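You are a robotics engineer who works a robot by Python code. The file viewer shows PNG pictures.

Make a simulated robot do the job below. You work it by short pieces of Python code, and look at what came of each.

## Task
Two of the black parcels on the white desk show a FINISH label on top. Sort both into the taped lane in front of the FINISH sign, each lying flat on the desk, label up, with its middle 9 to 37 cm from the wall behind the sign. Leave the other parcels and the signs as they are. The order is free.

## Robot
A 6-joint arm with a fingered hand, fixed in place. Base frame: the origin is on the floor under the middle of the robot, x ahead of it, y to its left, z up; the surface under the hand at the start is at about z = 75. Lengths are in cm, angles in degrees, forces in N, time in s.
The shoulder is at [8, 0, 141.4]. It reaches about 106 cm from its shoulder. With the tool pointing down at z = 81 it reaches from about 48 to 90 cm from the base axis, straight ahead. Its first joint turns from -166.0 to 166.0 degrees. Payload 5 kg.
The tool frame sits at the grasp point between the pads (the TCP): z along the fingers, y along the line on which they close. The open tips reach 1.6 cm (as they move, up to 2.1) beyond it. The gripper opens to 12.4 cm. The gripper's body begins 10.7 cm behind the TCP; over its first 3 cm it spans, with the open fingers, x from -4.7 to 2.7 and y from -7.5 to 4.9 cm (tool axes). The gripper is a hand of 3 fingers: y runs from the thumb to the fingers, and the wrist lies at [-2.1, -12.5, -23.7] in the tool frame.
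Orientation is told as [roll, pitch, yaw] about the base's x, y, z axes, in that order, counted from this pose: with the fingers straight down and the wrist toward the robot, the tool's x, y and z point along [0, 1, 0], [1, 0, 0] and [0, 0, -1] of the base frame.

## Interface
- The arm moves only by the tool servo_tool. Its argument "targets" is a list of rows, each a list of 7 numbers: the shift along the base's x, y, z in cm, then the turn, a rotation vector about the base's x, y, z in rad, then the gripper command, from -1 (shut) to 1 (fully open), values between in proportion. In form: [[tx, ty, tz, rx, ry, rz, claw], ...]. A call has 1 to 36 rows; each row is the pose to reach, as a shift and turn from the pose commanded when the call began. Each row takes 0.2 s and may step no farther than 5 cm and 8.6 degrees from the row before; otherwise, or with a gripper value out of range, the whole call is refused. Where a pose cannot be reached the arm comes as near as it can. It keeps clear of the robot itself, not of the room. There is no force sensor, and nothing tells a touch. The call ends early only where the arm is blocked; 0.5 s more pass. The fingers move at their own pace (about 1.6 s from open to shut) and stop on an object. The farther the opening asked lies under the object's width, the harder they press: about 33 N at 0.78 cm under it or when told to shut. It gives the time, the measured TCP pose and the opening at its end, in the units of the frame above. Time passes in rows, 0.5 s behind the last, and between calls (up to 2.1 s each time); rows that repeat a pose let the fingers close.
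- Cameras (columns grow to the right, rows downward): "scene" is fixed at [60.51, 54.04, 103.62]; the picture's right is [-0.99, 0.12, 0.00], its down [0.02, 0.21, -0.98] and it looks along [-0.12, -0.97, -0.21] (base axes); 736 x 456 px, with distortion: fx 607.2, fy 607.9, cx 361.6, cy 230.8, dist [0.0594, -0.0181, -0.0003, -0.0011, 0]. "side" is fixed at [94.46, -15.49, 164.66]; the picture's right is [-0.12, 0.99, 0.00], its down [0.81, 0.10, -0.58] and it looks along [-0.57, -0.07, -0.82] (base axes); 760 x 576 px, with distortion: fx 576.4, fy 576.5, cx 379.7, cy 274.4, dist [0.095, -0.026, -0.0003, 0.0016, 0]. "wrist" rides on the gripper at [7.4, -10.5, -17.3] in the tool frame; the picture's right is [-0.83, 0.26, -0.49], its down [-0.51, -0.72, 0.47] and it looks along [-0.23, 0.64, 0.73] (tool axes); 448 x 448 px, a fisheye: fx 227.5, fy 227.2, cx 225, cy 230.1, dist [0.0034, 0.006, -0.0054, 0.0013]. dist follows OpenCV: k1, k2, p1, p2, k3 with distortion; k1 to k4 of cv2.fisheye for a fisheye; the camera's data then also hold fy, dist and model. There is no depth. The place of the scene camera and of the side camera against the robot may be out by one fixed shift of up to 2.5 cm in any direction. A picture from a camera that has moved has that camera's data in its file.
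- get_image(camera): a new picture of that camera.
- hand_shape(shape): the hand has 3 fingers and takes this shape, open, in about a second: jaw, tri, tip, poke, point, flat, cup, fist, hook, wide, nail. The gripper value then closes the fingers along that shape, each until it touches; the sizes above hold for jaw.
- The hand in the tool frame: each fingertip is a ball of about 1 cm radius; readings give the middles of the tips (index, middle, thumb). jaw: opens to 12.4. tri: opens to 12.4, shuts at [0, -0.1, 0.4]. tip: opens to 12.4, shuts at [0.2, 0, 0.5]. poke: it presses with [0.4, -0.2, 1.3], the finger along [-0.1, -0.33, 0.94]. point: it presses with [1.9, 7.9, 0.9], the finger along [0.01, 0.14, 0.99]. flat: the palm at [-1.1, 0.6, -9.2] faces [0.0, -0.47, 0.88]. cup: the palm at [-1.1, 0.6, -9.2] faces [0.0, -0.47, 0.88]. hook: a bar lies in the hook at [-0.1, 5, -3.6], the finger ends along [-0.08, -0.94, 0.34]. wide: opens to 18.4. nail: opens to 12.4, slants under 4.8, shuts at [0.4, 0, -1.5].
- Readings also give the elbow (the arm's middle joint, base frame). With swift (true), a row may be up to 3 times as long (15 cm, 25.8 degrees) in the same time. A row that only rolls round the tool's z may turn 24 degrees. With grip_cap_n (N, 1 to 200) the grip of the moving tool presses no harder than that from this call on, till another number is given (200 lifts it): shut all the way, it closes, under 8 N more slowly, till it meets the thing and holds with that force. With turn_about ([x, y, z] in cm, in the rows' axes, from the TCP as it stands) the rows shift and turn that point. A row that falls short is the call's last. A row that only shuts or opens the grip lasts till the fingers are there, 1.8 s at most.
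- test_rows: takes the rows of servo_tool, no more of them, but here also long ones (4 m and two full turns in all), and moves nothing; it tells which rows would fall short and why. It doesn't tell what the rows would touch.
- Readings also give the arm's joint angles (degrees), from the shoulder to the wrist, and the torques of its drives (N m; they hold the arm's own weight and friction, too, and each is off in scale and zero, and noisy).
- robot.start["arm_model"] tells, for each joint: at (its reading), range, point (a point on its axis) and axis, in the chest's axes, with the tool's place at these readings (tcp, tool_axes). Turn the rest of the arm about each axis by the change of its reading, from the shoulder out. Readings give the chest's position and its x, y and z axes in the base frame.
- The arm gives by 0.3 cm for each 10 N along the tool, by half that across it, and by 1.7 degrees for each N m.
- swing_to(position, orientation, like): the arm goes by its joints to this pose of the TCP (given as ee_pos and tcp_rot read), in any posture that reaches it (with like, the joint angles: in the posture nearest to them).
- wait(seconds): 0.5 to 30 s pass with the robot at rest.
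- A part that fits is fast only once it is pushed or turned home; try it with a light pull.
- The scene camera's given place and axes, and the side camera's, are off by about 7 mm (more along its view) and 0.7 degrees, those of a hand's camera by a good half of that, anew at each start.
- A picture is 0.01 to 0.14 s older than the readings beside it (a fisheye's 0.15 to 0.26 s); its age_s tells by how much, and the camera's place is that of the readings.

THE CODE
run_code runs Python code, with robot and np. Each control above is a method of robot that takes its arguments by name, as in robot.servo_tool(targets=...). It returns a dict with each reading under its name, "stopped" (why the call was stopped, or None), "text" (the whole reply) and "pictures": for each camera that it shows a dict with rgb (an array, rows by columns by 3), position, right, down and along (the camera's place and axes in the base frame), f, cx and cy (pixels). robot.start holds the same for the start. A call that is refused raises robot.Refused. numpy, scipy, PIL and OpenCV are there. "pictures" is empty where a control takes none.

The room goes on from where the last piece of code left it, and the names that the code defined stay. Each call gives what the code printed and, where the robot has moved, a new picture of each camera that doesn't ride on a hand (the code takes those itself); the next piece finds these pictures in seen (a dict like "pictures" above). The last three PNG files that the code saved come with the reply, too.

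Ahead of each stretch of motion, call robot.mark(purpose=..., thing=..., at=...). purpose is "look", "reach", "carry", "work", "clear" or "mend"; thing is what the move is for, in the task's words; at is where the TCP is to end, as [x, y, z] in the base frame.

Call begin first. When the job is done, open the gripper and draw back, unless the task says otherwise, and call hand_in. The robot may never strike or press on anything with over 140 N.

Request:
begin()

```text
The code runs in /workdir/runs/start0.
t: 0.0
ee_pos: [43.82, -22.73, 92.86]
tcp_rot: [0.0, 0.1, 0.0]
grip_width: 12.35
shape: jaw
fingertips: [[0.94, 7.1, 0.45], [-1.58, 7.23, 0.49], [0.09, -7.23, 0.23]]
joint angles: [47.0, -3.8, 0.0, 127.1, 26.2, -95.5, -37.8]
joint torques: [0.71, 8.45, 0.24, 8.89, 1.18, 0.93, 0.05]
elbow: [8.72, -0.79, 99.69]
chest position: [0.01, -0.07, 141.3]
chest axes: [[1.0, 0.0, 0.0], [0.0, 1.0, 0.0], [0.0, 0.0, 1.0]]
at 0 s; pictures: scene, side
```

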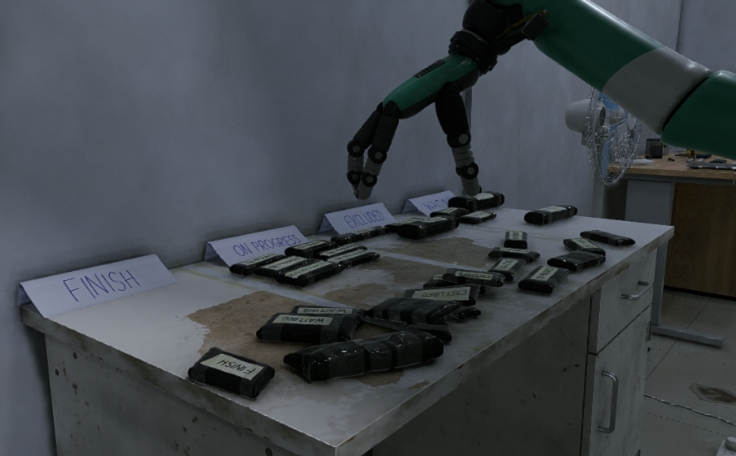

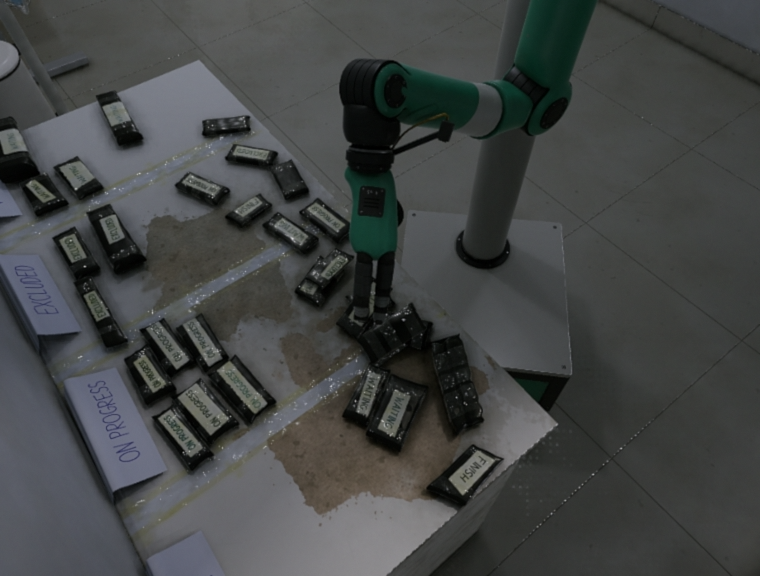

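```python
import cv2, numpy as np
from PIL import Image
print(robot.start.keys())
print({k:v for k,v in robot.start.items() if k not in('pictures',)})
P={}
for c in ['scene','side','wrist']:
    r=robot.get_image(camera=c)
    p=r['pictures'][c]; P[c]=p
    print(c,{k:v for k,v in p.items() if k!='rgb'})
def save(name,img,box=None,s=3,gamma=0.7):
    if box is not None: img=img[box[1]:box[3],box[0]:box[2]]
    im=cv2.resize(img,None,fx=s,fy=s,interpolation=cv2.INTER_CUBIC)
    im=(255*(im/255.)**gamma).astype(np.uint8)
    Image.fromarray(im).save(name)
save('a.png',P['side']['rgb'],(150,90,450,360),4.5)
save('b.png',P['scene']['rgb'],(170,180,660,420),3)
save('c.png',P['wrist']['rgb'],None,2.5)
```

```text
dict_keys(['stopped', 'text', 't', 'ee_pos', 'tcp_rot', 'grip_width', 'shape', 'fingertips', 'joint angles', 'joint torques', 'elbow', 'chest position', 'chest axes', 'pictures', 'arm_model'])
{'stopped': None, 'text': 't: 0.0\nee_pos: [43.82, -22.73, 92.86]\ntcp_rot: [0.0, 0.1, 0.0]\ngrip_width: 12.35\nshape: jaw\nfingertips: [[0.94, 7.1, 0.45], [-1.58, 7.23, 0.49], [0.09, -7.23, 0.23]]\njoint angles: [47.0, -3.8, 0.0, 127.1, 26.2, -95.5, -37.8]\njoint torques: [0.71, 8.45, 0.24, 8.89, 1.18, 0.93, 0.05]\nelbow: [8.72, -0.79, 99.69]\nchest position: [0.01, -0.07, 141.3]\nchest axes: [[1.0, 0.0, 0.0], [0.0, 1.0, 0.0], [0.0, 0.0, 1.0]]', 't': 0.0, 'ee_pos': [43.82, -22.73, 92.86], 'tcp_rot': [0.0, 0.1, 0.0], 'grip_width': 12.35, 'shape': 'jaw', 'fingertips': [[0.94, 7.1, 0.45], [-1.58, 7.23, 0.49], [0.09, -7.23, 0.23]], 'joint angles': [47.0, -3.8, 0.0, 127.1, 26.2, -95.5, -37.8], 'joint torques': [0.71, 8.45, 0.24, 8.89, 1.18, 0.93, 0.05], 'elbow': [8.72, -0.79, 99.69], 'chest position': [0.01, -0.07, 141.3], 'chest axes': [[1.0, 0.0, 0.0], [0.0, 1.0, 0.0], [0.0, 0.0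, 1.0]], 'arm_model': {'at': [46.96, -3.8, 0.0, 127.11, 26.22, -95.46, -37.85], 'range': [[-164.0, 164.0], [-66.0, 124.0], [0.0, 0.0], [2.0, 147.0], [-164.0, 164.0], [-115.0, 55.0], [-172.0, 172.0]], 'point': [[8.0, 0.0, 10.69], [8.0, 0.0, 0.02], [7.44, 0.61, -12.4], [8.82, -0.88, -41.65], [17.02, -9.66, -38.5], [31.3, -24.94, -24.75], [35.51, -24.94, -30.34]], 'axis': [[0.0, 0.0, -1.0], [-0.7309, -0.6825, 0.0], [0.0, 0.0, 0.0], [-0.7309, -0.6825, 0.0], [0.5704, -0.6108, 0.5491], [-0.4901, -0.7896, -0.3693], [0.6018, 0.0, -0.7986]], 'slides': [False, False, False, False, False, False, False], 'tcp': [43.78, -22.81, -48.5], 'tool_axes': [[0.0, 1.0, 0.0], [1.0, 0.0, 0.0], [0.0, 0.0, -1.0]]}}
scene {'position': array([ 60.51,  54.04, 103.62]), 'right': array([-0.9928,  0.1195,  0.    ]), 'down': array([ 0.0248,  0.2058, -0.9783]), 'along': array([-0.117 , -0.9713, -0.2073]), 'f': 607.2, 'cx': 361.6, 'cy': 230.8, 'fy': 607.9, 'dist': array([ 0.0594, -0.0181, -0.0003, -0.0011,  0.    ]), 'model': 'radial', 'age_s': 0.027}
side {'position': array([ 94.46, -15.49, 164.66]), 'right': array([-0.1223,  0.9925,  0.    ]), 'down': array([ 0.8114,  0.0999, -0.5759]), 'along': array([-0.5716, -0.0704, -0.8175]), 'f': 576.4, 'cx': 379.7, 'cy': 274.4, 'fy': 576.5, 'dist': array([ 0.095 , -0.026 , -0.0003,  0.0016,  0.    ]), 'model': 'radial', 'age_s': 0.03}
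wrist {'position': array([ 33.26, -15.38, 110.32]), 'right': array([ 0.2624, -0.8302,  0.4919]), 'down': array([-0.7212, -0.5073, -0.4716]), 'along': array([ 0.6411, -0.2309, -0.7319]), 'f': 227.5, 'cx': 225.0, 'cy': 230.1, 'fy': 227.2, 'dist': array([ 0.0034,  0.006 , -0.0054,  0.0013]), 'model': 'fisheye', 'age_s': 0.196}
at 0 s; pictures: a.png, b.png, c.png
```

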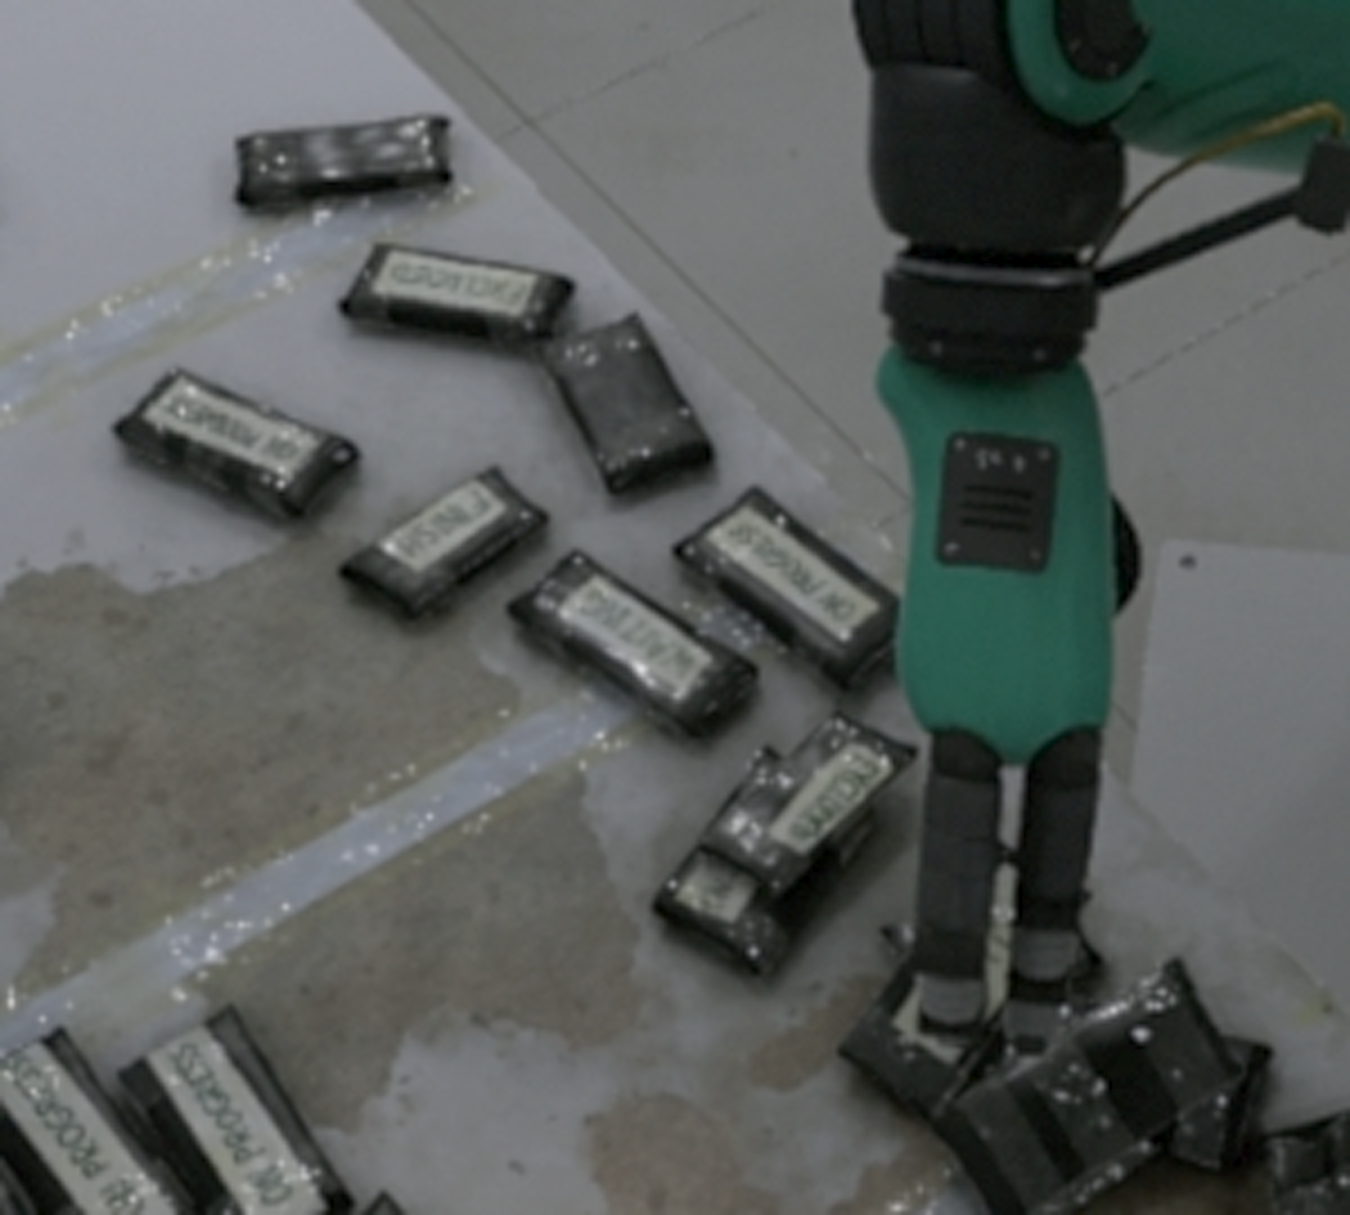

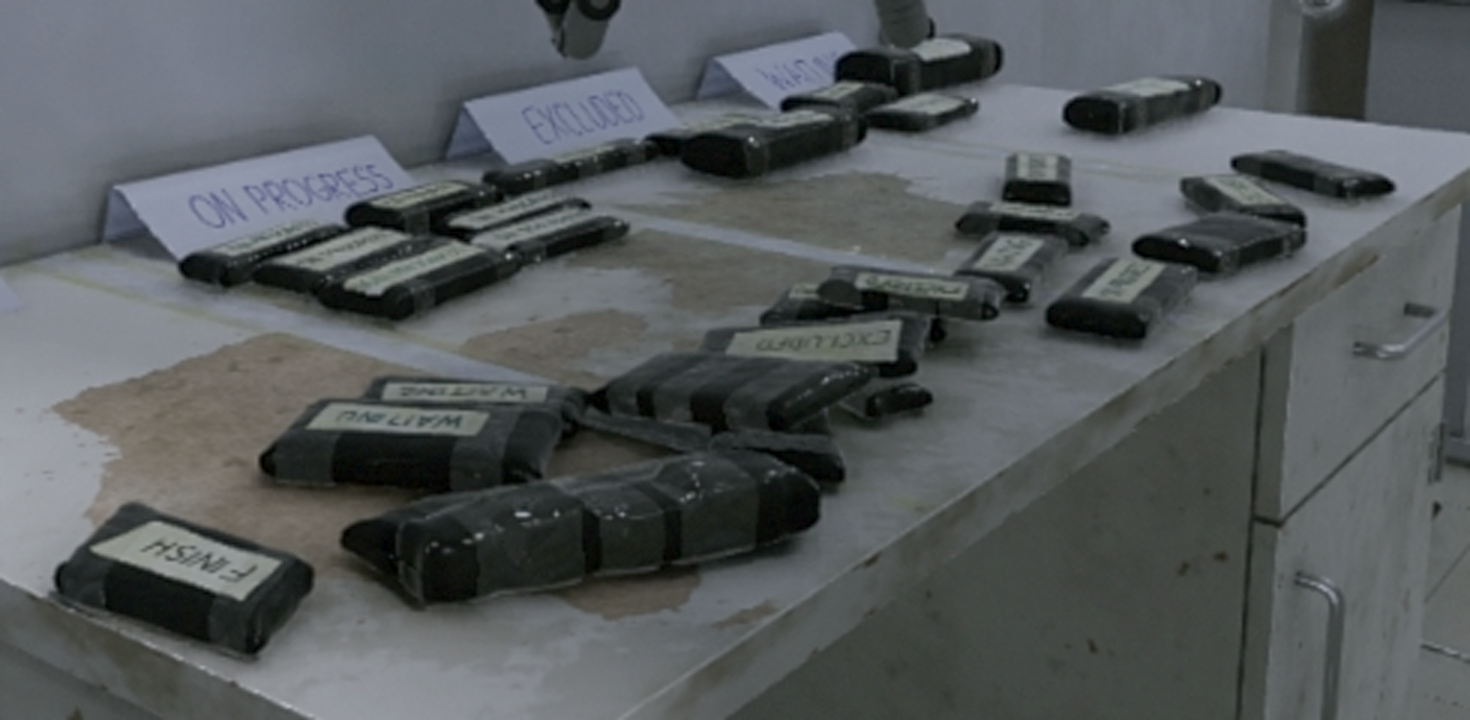

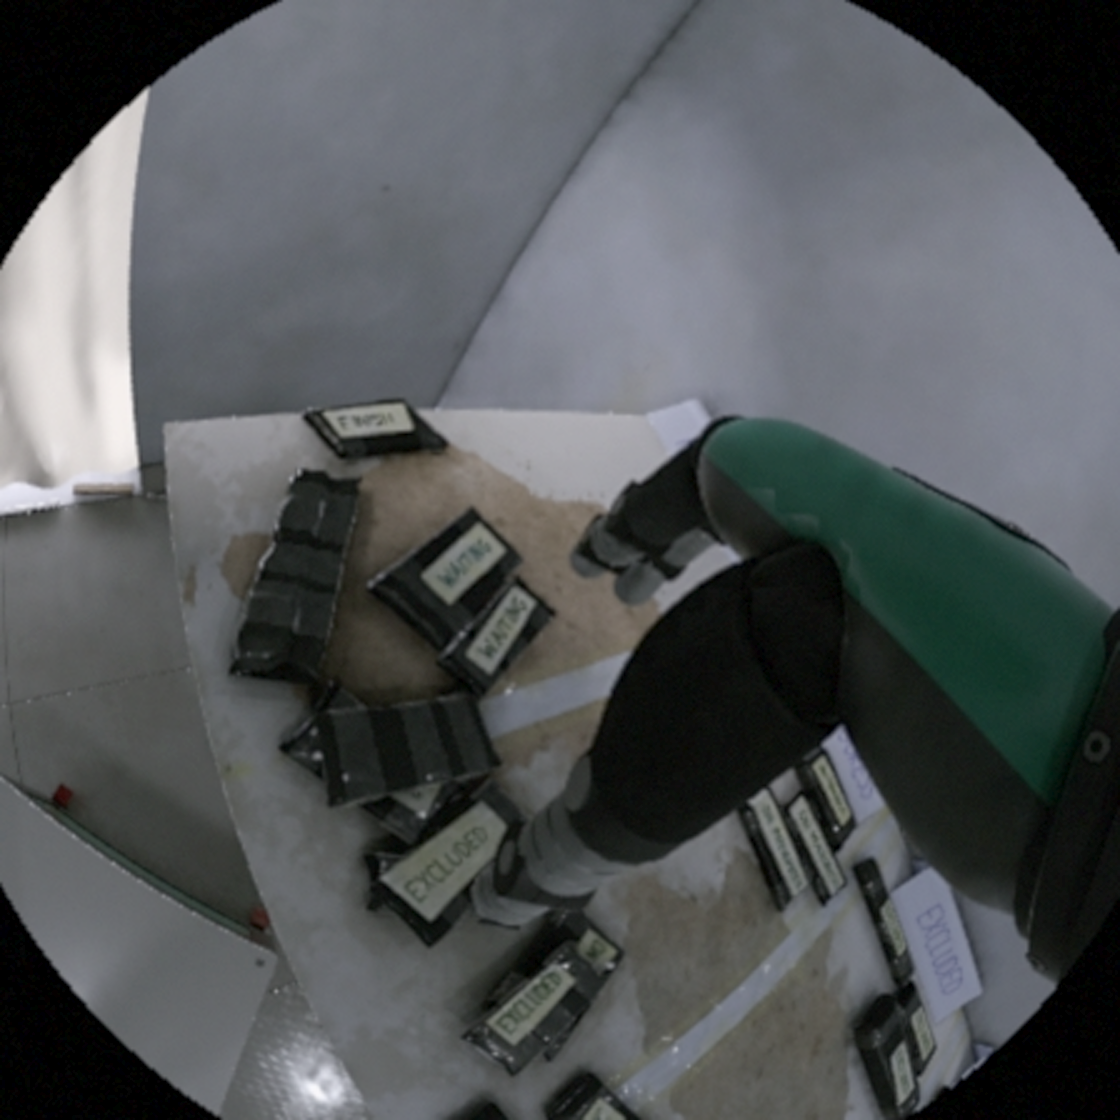

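```python
def Rm(p): return np.array([p['right'],p['down'],p['along']],float)
def Km(p): return np.array([[p['f'],0,p['cx']],[0,p['fy'],p['cy']],[0,0,1.]])
def proj(p,X):
    X=np.asarray(X,float).reshape(-1,3)
    c=(X-p['position'])@Rm(p).T
    if p['model']=='fisheye':
        r=np.hypot(c[:,0],c[:,1]); th=np.arctan2(r,c[:,2]); k=p['dist']
        td=th*(1+k[0]*th**2+k[1]*th**4+k[2]*th**6+k[3]*th**8)
        x=c[:,0]/np.maximum(r,1e-9)*td; y=c[:,1]/np.maximum(r,1e-9)*td
    else:
        x=c[:,0]/c[:,2]; y=c[:,1]/c[:,2]; k1,k2,p1,p2,k3=p['dist']; r2=x*x+y*y
        bad=(c[:,2]<=0)|(r2>1.2)
        f=1+k1*r2+k2*r2**2+k3*r2**3
        x,y=x*f+2*p1*x*y+p2*(r2+2*x*x), y*f+p1*(r2+2*y*y)+2*p2*x*y
        x=np.where(bad,-10,x)
    return np.stack([p['f']*x+p['cx'],p['fy']*y+p['cy']],1)
def ray(p,uv):
    uv=np.asarray(uv,float).reshape(-1,1,2)
    if p['model']=='fisheye':
        x=(uv[:,0,0]-p['cx'])/p['f']; y=(uv[:,0,1]-p['cy'])/p['fy']; td=np.hypot(x,y); th=td.copy(); k=p['dist']
        for _ in range(20): th=td/(1+k[0]*th**2+k[1]*th**4+k[2]*th**6+k[3]*th**8)
        d=np.stack([x/td*np.sin(th),y/td*np.sin(th),np.cos(th)],1)
    else:
        n=cv2.undistortPoints(uv,Km(p),np.array(p['dist'],float)).reshape(-1,2)
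        d=np.c_[n,np.ones(len(n))]
    d=d@Rm(p); return d/np.linalg.norm(d,axis=1,keepdims=True)
def onz(p,uv,z):
    d=ray(p,uv); t=(z-p['position'][2])/d[:,2]; return p['position']+d*t[:,None]
def tri(obs):
    A=np.zeros((3,3)); b=np.zeros(3); L=[]
    for p,uv in obs:
        d=ray(p,uv)[0]; M=np.eye(3)-np.outer(d,d); A+=M; b+=M@p['position']; L.append((M,p['position']))
    X=np.linalg.solve(A,b); return X,[round(float(np.linalg.norm(M@(X-o))),2) for M,o in L]
def ortho(p,z,xr,yr,s,name=None,step=10,gamma=0.7):
    # picture: up = +x, left = +y
    xs=np.arange(xr[1],xr[0],-1/s); ys=np.arange(yr[1],yr[0],-1/s)
    Y,X=np.meshgrid(ys,xs)
    uv=proj(p,np.stack([X.ravel(),Y.ravel(),np.full(X.size,z)],1)).astype(np.float32)
    im=cv2.remap(p['rgb'],uv[:,0].reshape(X.shape),uv[:,1].reshape(X.shape),cv2.INTER_CUBIC)
    im=(255*(im/255.)**gamma).astype(np.uint8).copy()
    for x in range(int(np.ceil(xr[0]/step))*step,int(xr[1])+1,step):
        r=int((xr[1]-x)*s); cv2.line(im,(0,r),(im.shape[1],r),(255,255,0),1); cv2.putText(im,str(x),(2,r-2),0,0.5,(255,0,0),1)
    for y in range(int(np.ceil(yr[0]/step))*step,int(yr[1])+1,step):
        c=int((yr[1]-y)*s); cv2.line(im,(c,0),(c,im.shape[0]),(255,255,0),1); cv2.putText(im,str(y),(c+2,14),0,0.5,(255,0,0),1)
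    if name: Image.fromarray(im).save(name)
    return im
ortho(P['side'],75,(-10,110),(-110,30),9,'a.png');
ortho(P['scene'],75,(-10,110),(-110,30),9,'b.png');
ortho(P['wrist'],75,(-10,110),(-110,30),9,'c.png');
```

```text
at 0 s; pictures: a.png, b.png, c.png
```

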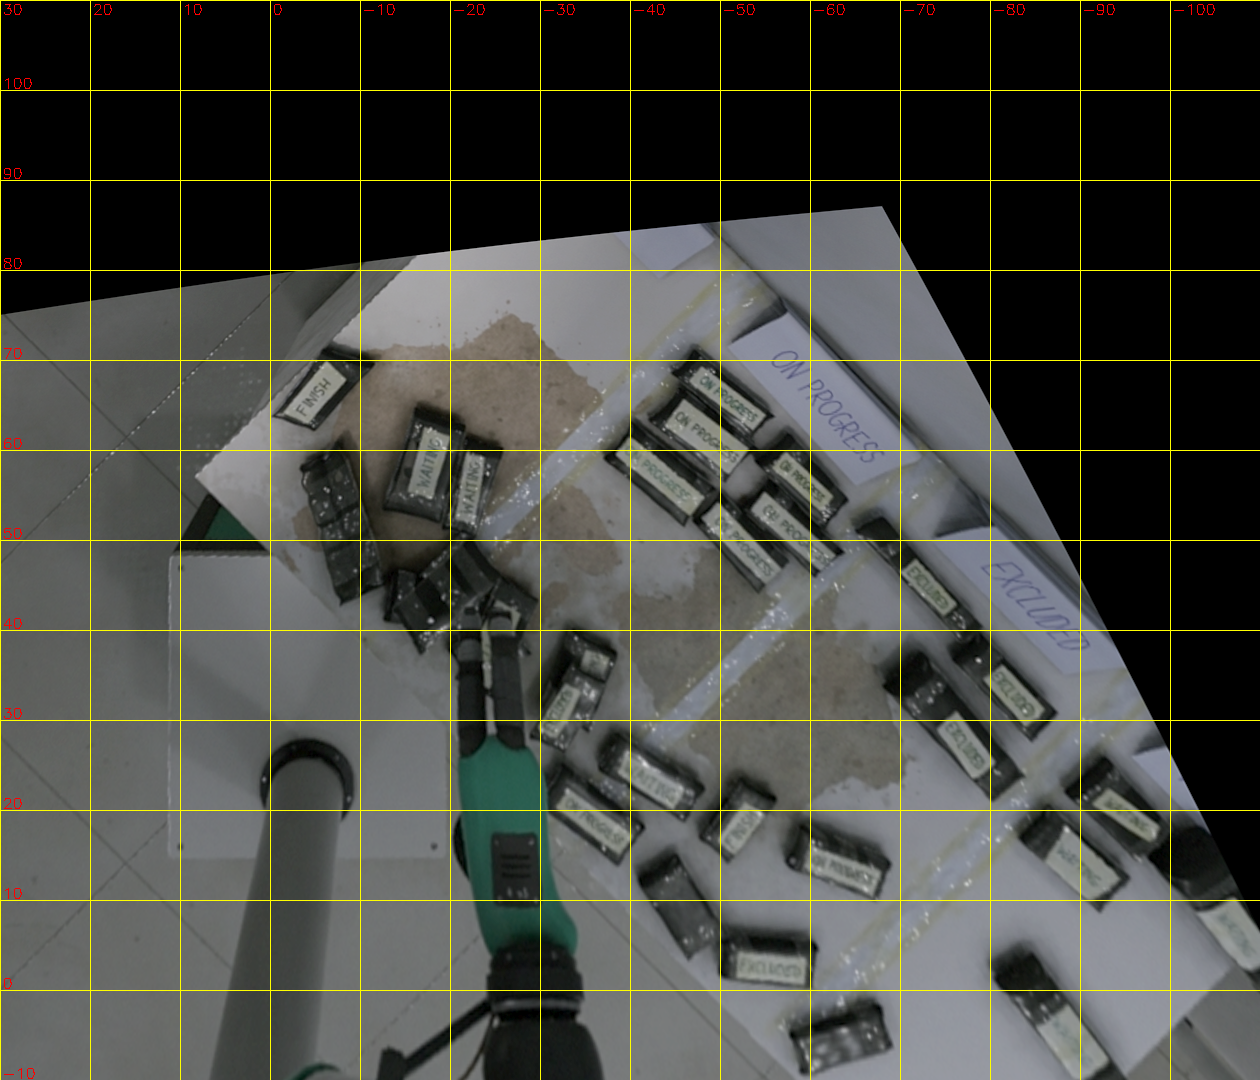

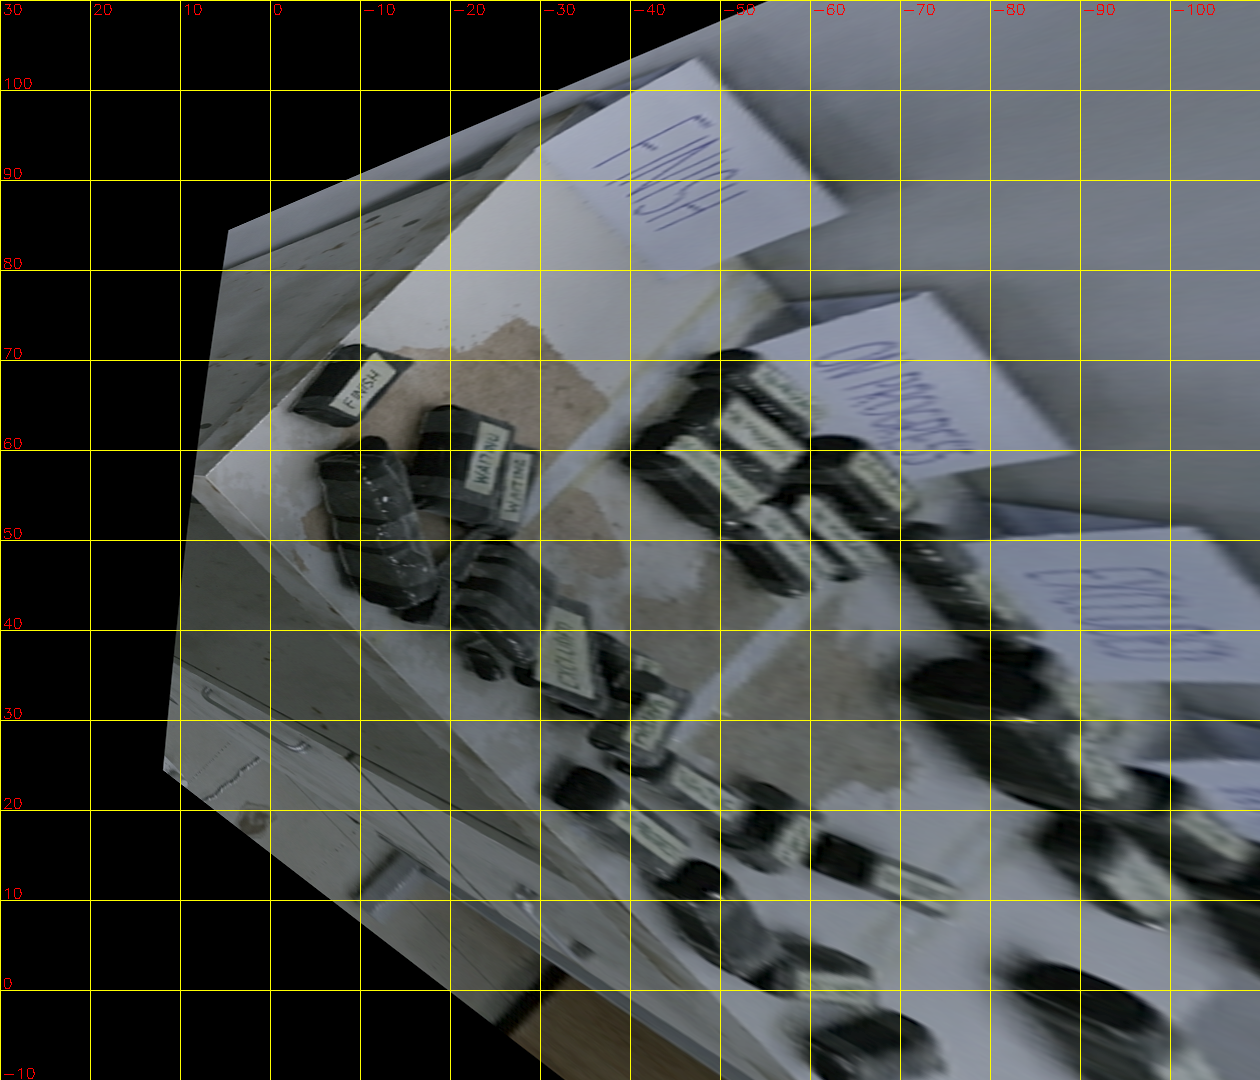

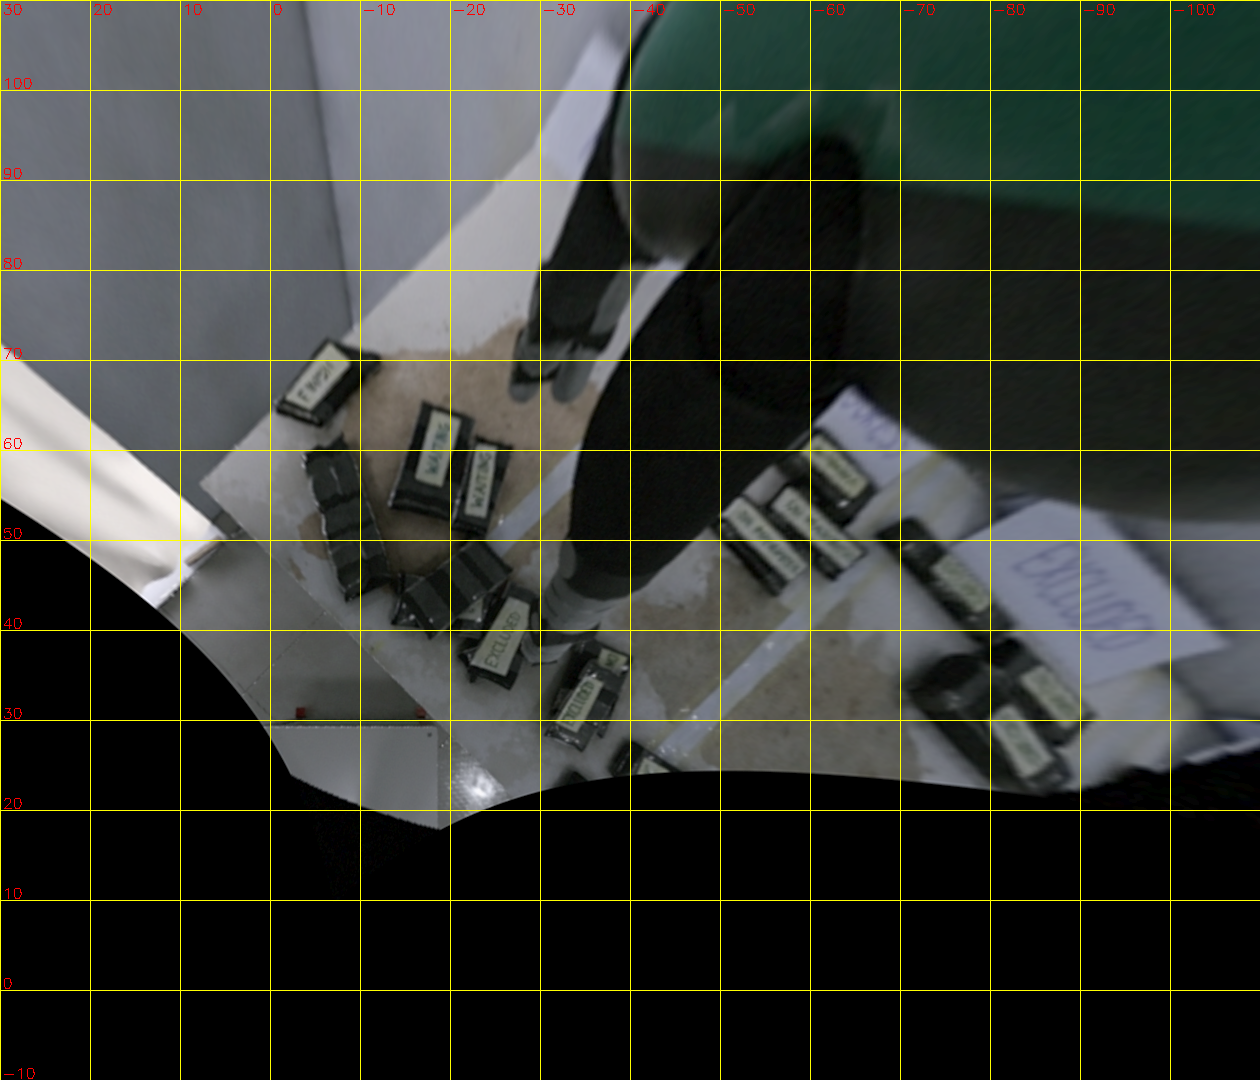

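```python
def crop(p,box,s,gamma=0.6,tick=10):
    img=p['rgb'][box[1]:box[3],box[0]:box[2]]
    im=cv2.resize(img,None,fx=s,fy=s,interpolation=cv2.INTER_CUBIC)
    im=(255*(im/255.)**gamma).astype(np.uint8).copy()
    for u in range(int(np.ceil(box[0]/tick))*tick,box[2],tick):
        c=int((u-box[0]+0.5)*s); cv2.line(im,(c,0),(c,8),(255,255,0),1); cv2.putText(im,str(u),(c-12,20),0,0.4,(255,255,0),1)
    for v in range(int(np.ceil(box[1]/tick))*tick,box[3],tick):
        c=int((v-box[1]+0.5)*s); cv2.line(im,(0,c),(8,c),(255,255,0),1); cv2.putText(im,str(v),(10,c+4),0,0.4,(255,255,0),1)
    return im
def c2p(box,s,xy): return (np.array(xy,float)+0.5)/s-0.5+np.array(box[:2])
Image.fromarray(crop(P['side'],(410,425,530,525),10)).save('a.png')
Image.fromarray(crop(P['scene'],(170,330,290,420),10)).save('b.png')
Image.fromarray(crop(P['wrist'],(100,140,200,200),12)).save('c.png')
```

```text
at 0 s; pictures: a.png, b.png, c.png
```

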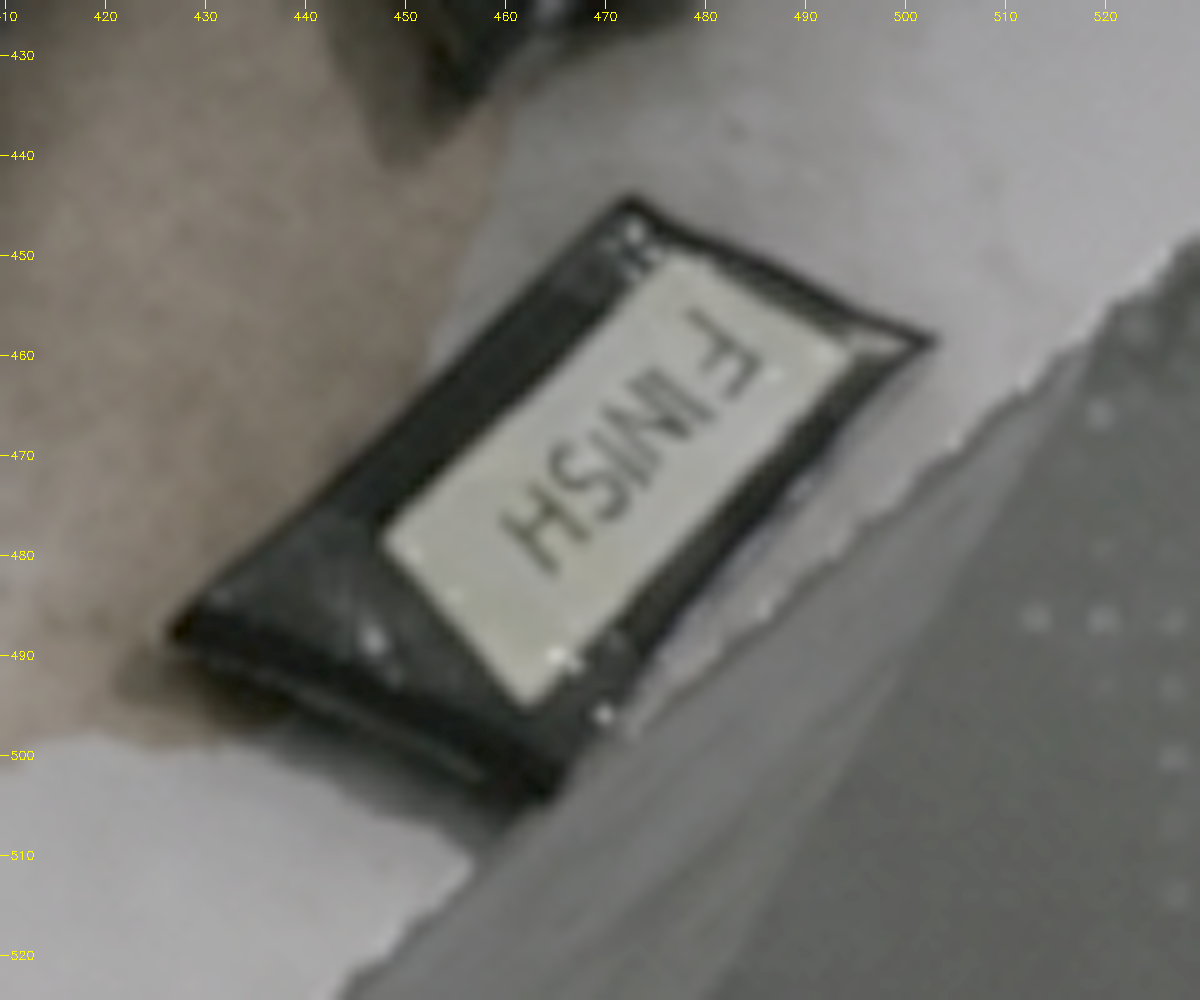

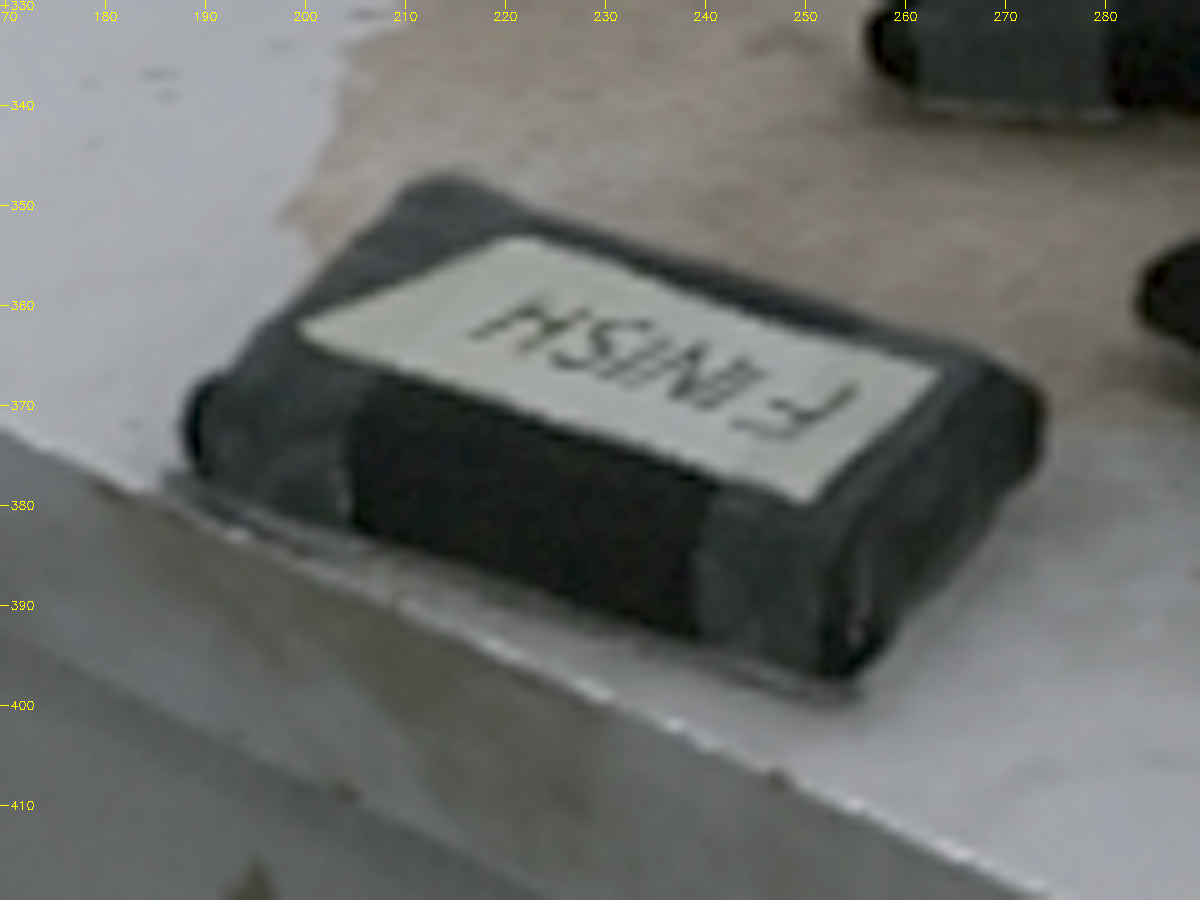

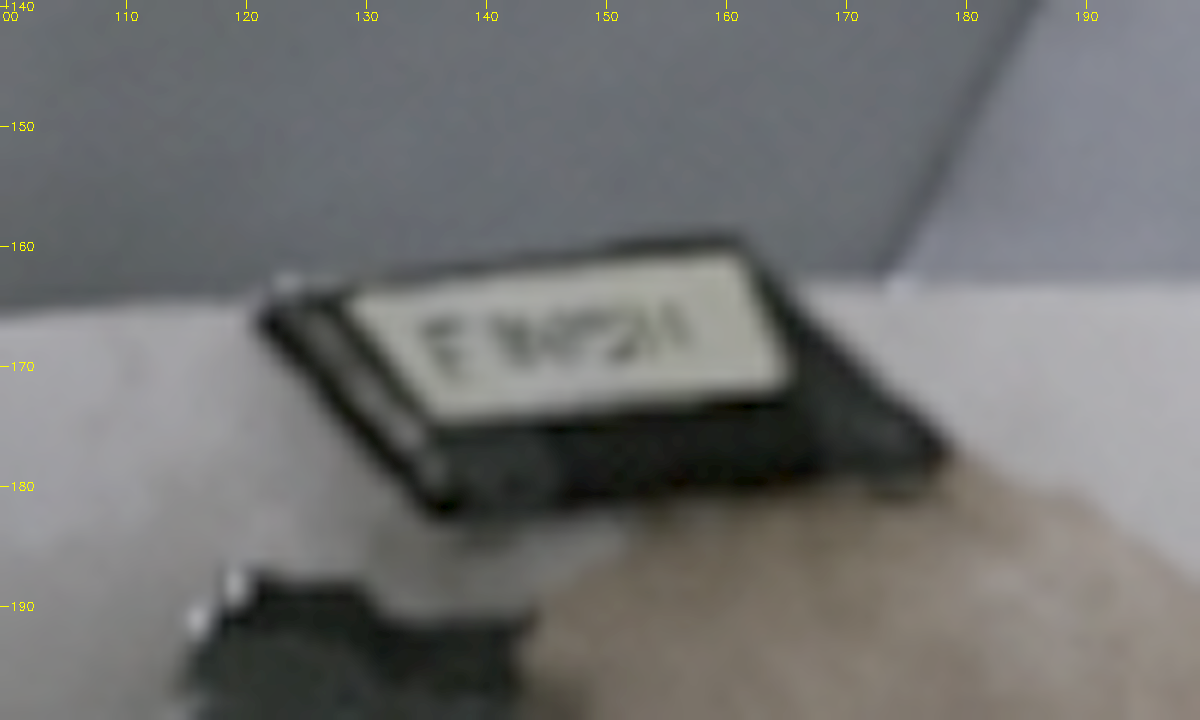

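```python
bs=(410,425,530,525); bc=(170,330,290,420); bw=(100,140,200,200)
LA={'Ftop':[(850,350),(808,502),(340,295)],'Fbot':[(672,250),(942,372),(440,424)],'Htop':[(527,707),(298,328),(738,252)],'Hbot':[(380,540),(520,234),(795,383)]}
corr=[]
for k,(a,b,c) in LA.items():
    o=[(P['side'],c2p(bs,10,a)),(P['scene'],c2p(bc,10,b)),(P['wrist'],c2p(bw,12,c))]
    corr.append({'side':o[0][1],'scene':o[1][1],'wrist':o[2][1]})
    print(k,tri(o),tri(o[:2]))
Image.fromarray(crop(P['side'],(200,160,330,260),10)).save('a.png')
Image.fromarray(crop(P['scene'],(470,220,620,300),10)).save('b.png')
im=crop(P['scene'],(330,120,500,220),8)
from scipy.spatial.transform import Rotation as Ro
R0=np.array([[0,1,0],[1,0,0],[0,0,-1.]]).T
def Rt(rpy): return Ro.from_euler('xyz',rpy,degrees=True).as_matrix()@R0
st=robot.start
tips=np.array(st['ee_pos'])+np.array(st['fingertips'])@Rt(st['tcp_rot']).T
for u in proj(P['scene'],tips):
    cv2.circle(im,(int((u[0]-330+.5)*8),int((u[1]-120+.5)*8)),int(8*607/80),(255,0,0),1)
Image.fromarray(im).save('c.png')
print(tips,proj(P['side'],tips),proj(P['wrist'],tips)*2.5)
```

```text
Ftop (array([64.58426897, -1.98220856, 76.81491295]), [0.26, 0.3, 0.36]) (array([64.74798848, -1.8374408 , 77.16751657]), [0.1, 0.1])
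Fbot (array([63.39548778, -4.77405551, 76.77646034]), [0.39, 0.35, 0.45]) (array([63.59173619, -4.5026452 , 77.22282948]), [0.13, 0.13])
Htop (array([70.26567487, -6.74379019, 76.90453746]), [0.41, 0.26, 0.31]) (array([70.32602235, -6.49193256, 77.17389286]), [0.25, 0.25])
Hbot (array([68.21881035, -9.03283072, 76.84139944]), [0.46, 0.24, 0.38]) (array([68.29602776, -8.69024765, 77.1539034 ]), [0.22, 0.22])
[[ 50.91920379 -21.79        92.39760885]
 [ 51.04913378 -24.31        92.35738202]
 [ 36.58960959 -22.64        92.64261907]] [[373.36671342 313.05469126]
 [356.2105434  312.1533512 ]
 [379.58671812 235.74988043]] [[587.47205422 552.66413853]
 [631.52592707 578.8995567 ]
 [507.27609098 870.84394729]]
at 0 s; pictures: a.png, b.png, c.png
```

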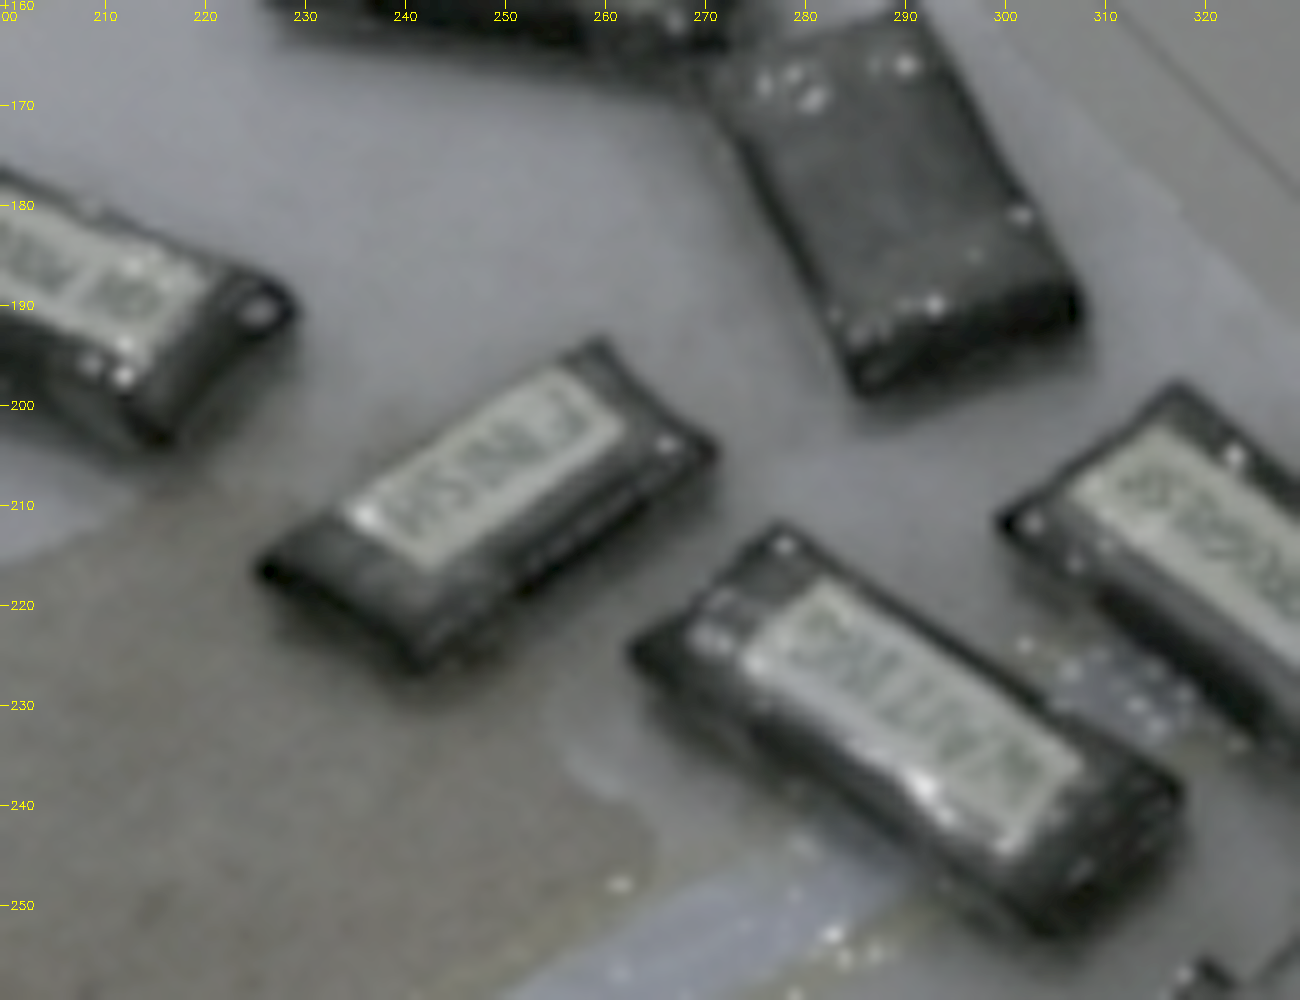

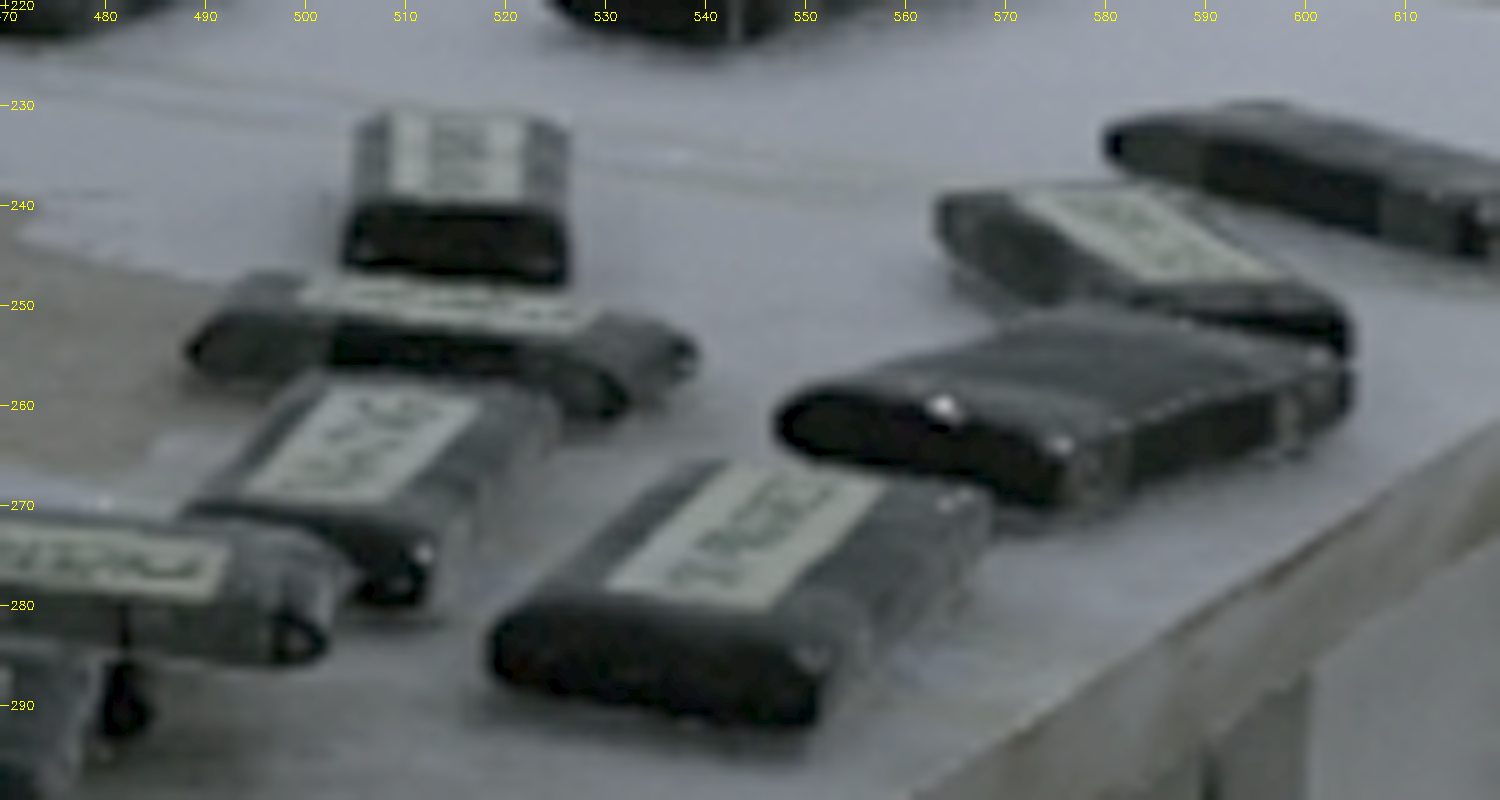

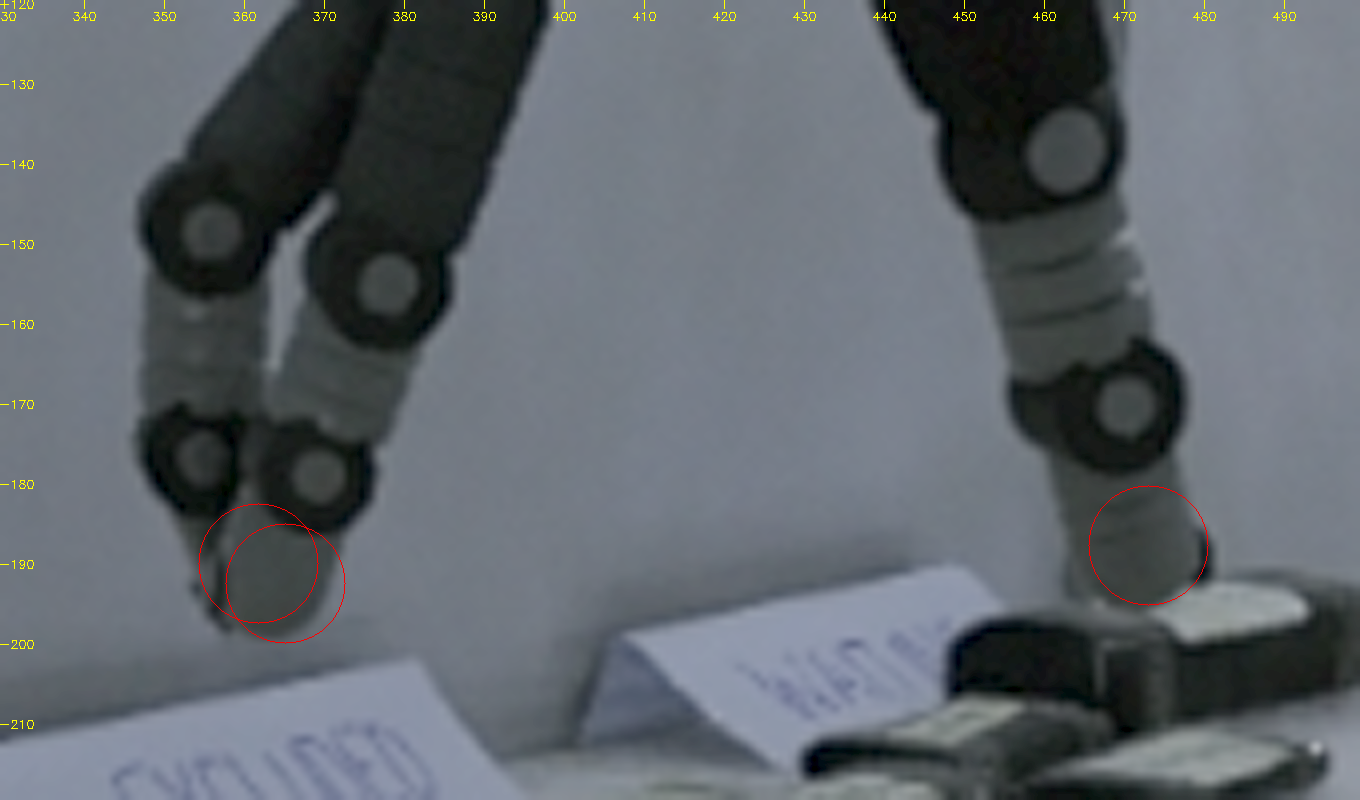

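```python
Image.fromarray(crop(P['side'],(270,230,580,470),4.5,tick=20)).save('a.png')
Image.fromarray(crop(P['scene'],(170,260,510,456),4.5,tick=20)).save('b.png')
Image.fromarray(crop(P['wrist'],(50,140,280,448),4.5,tick=20)).save('c.png')
```

```text
at 0 s; pictures: a.png, b.png, c.png
```

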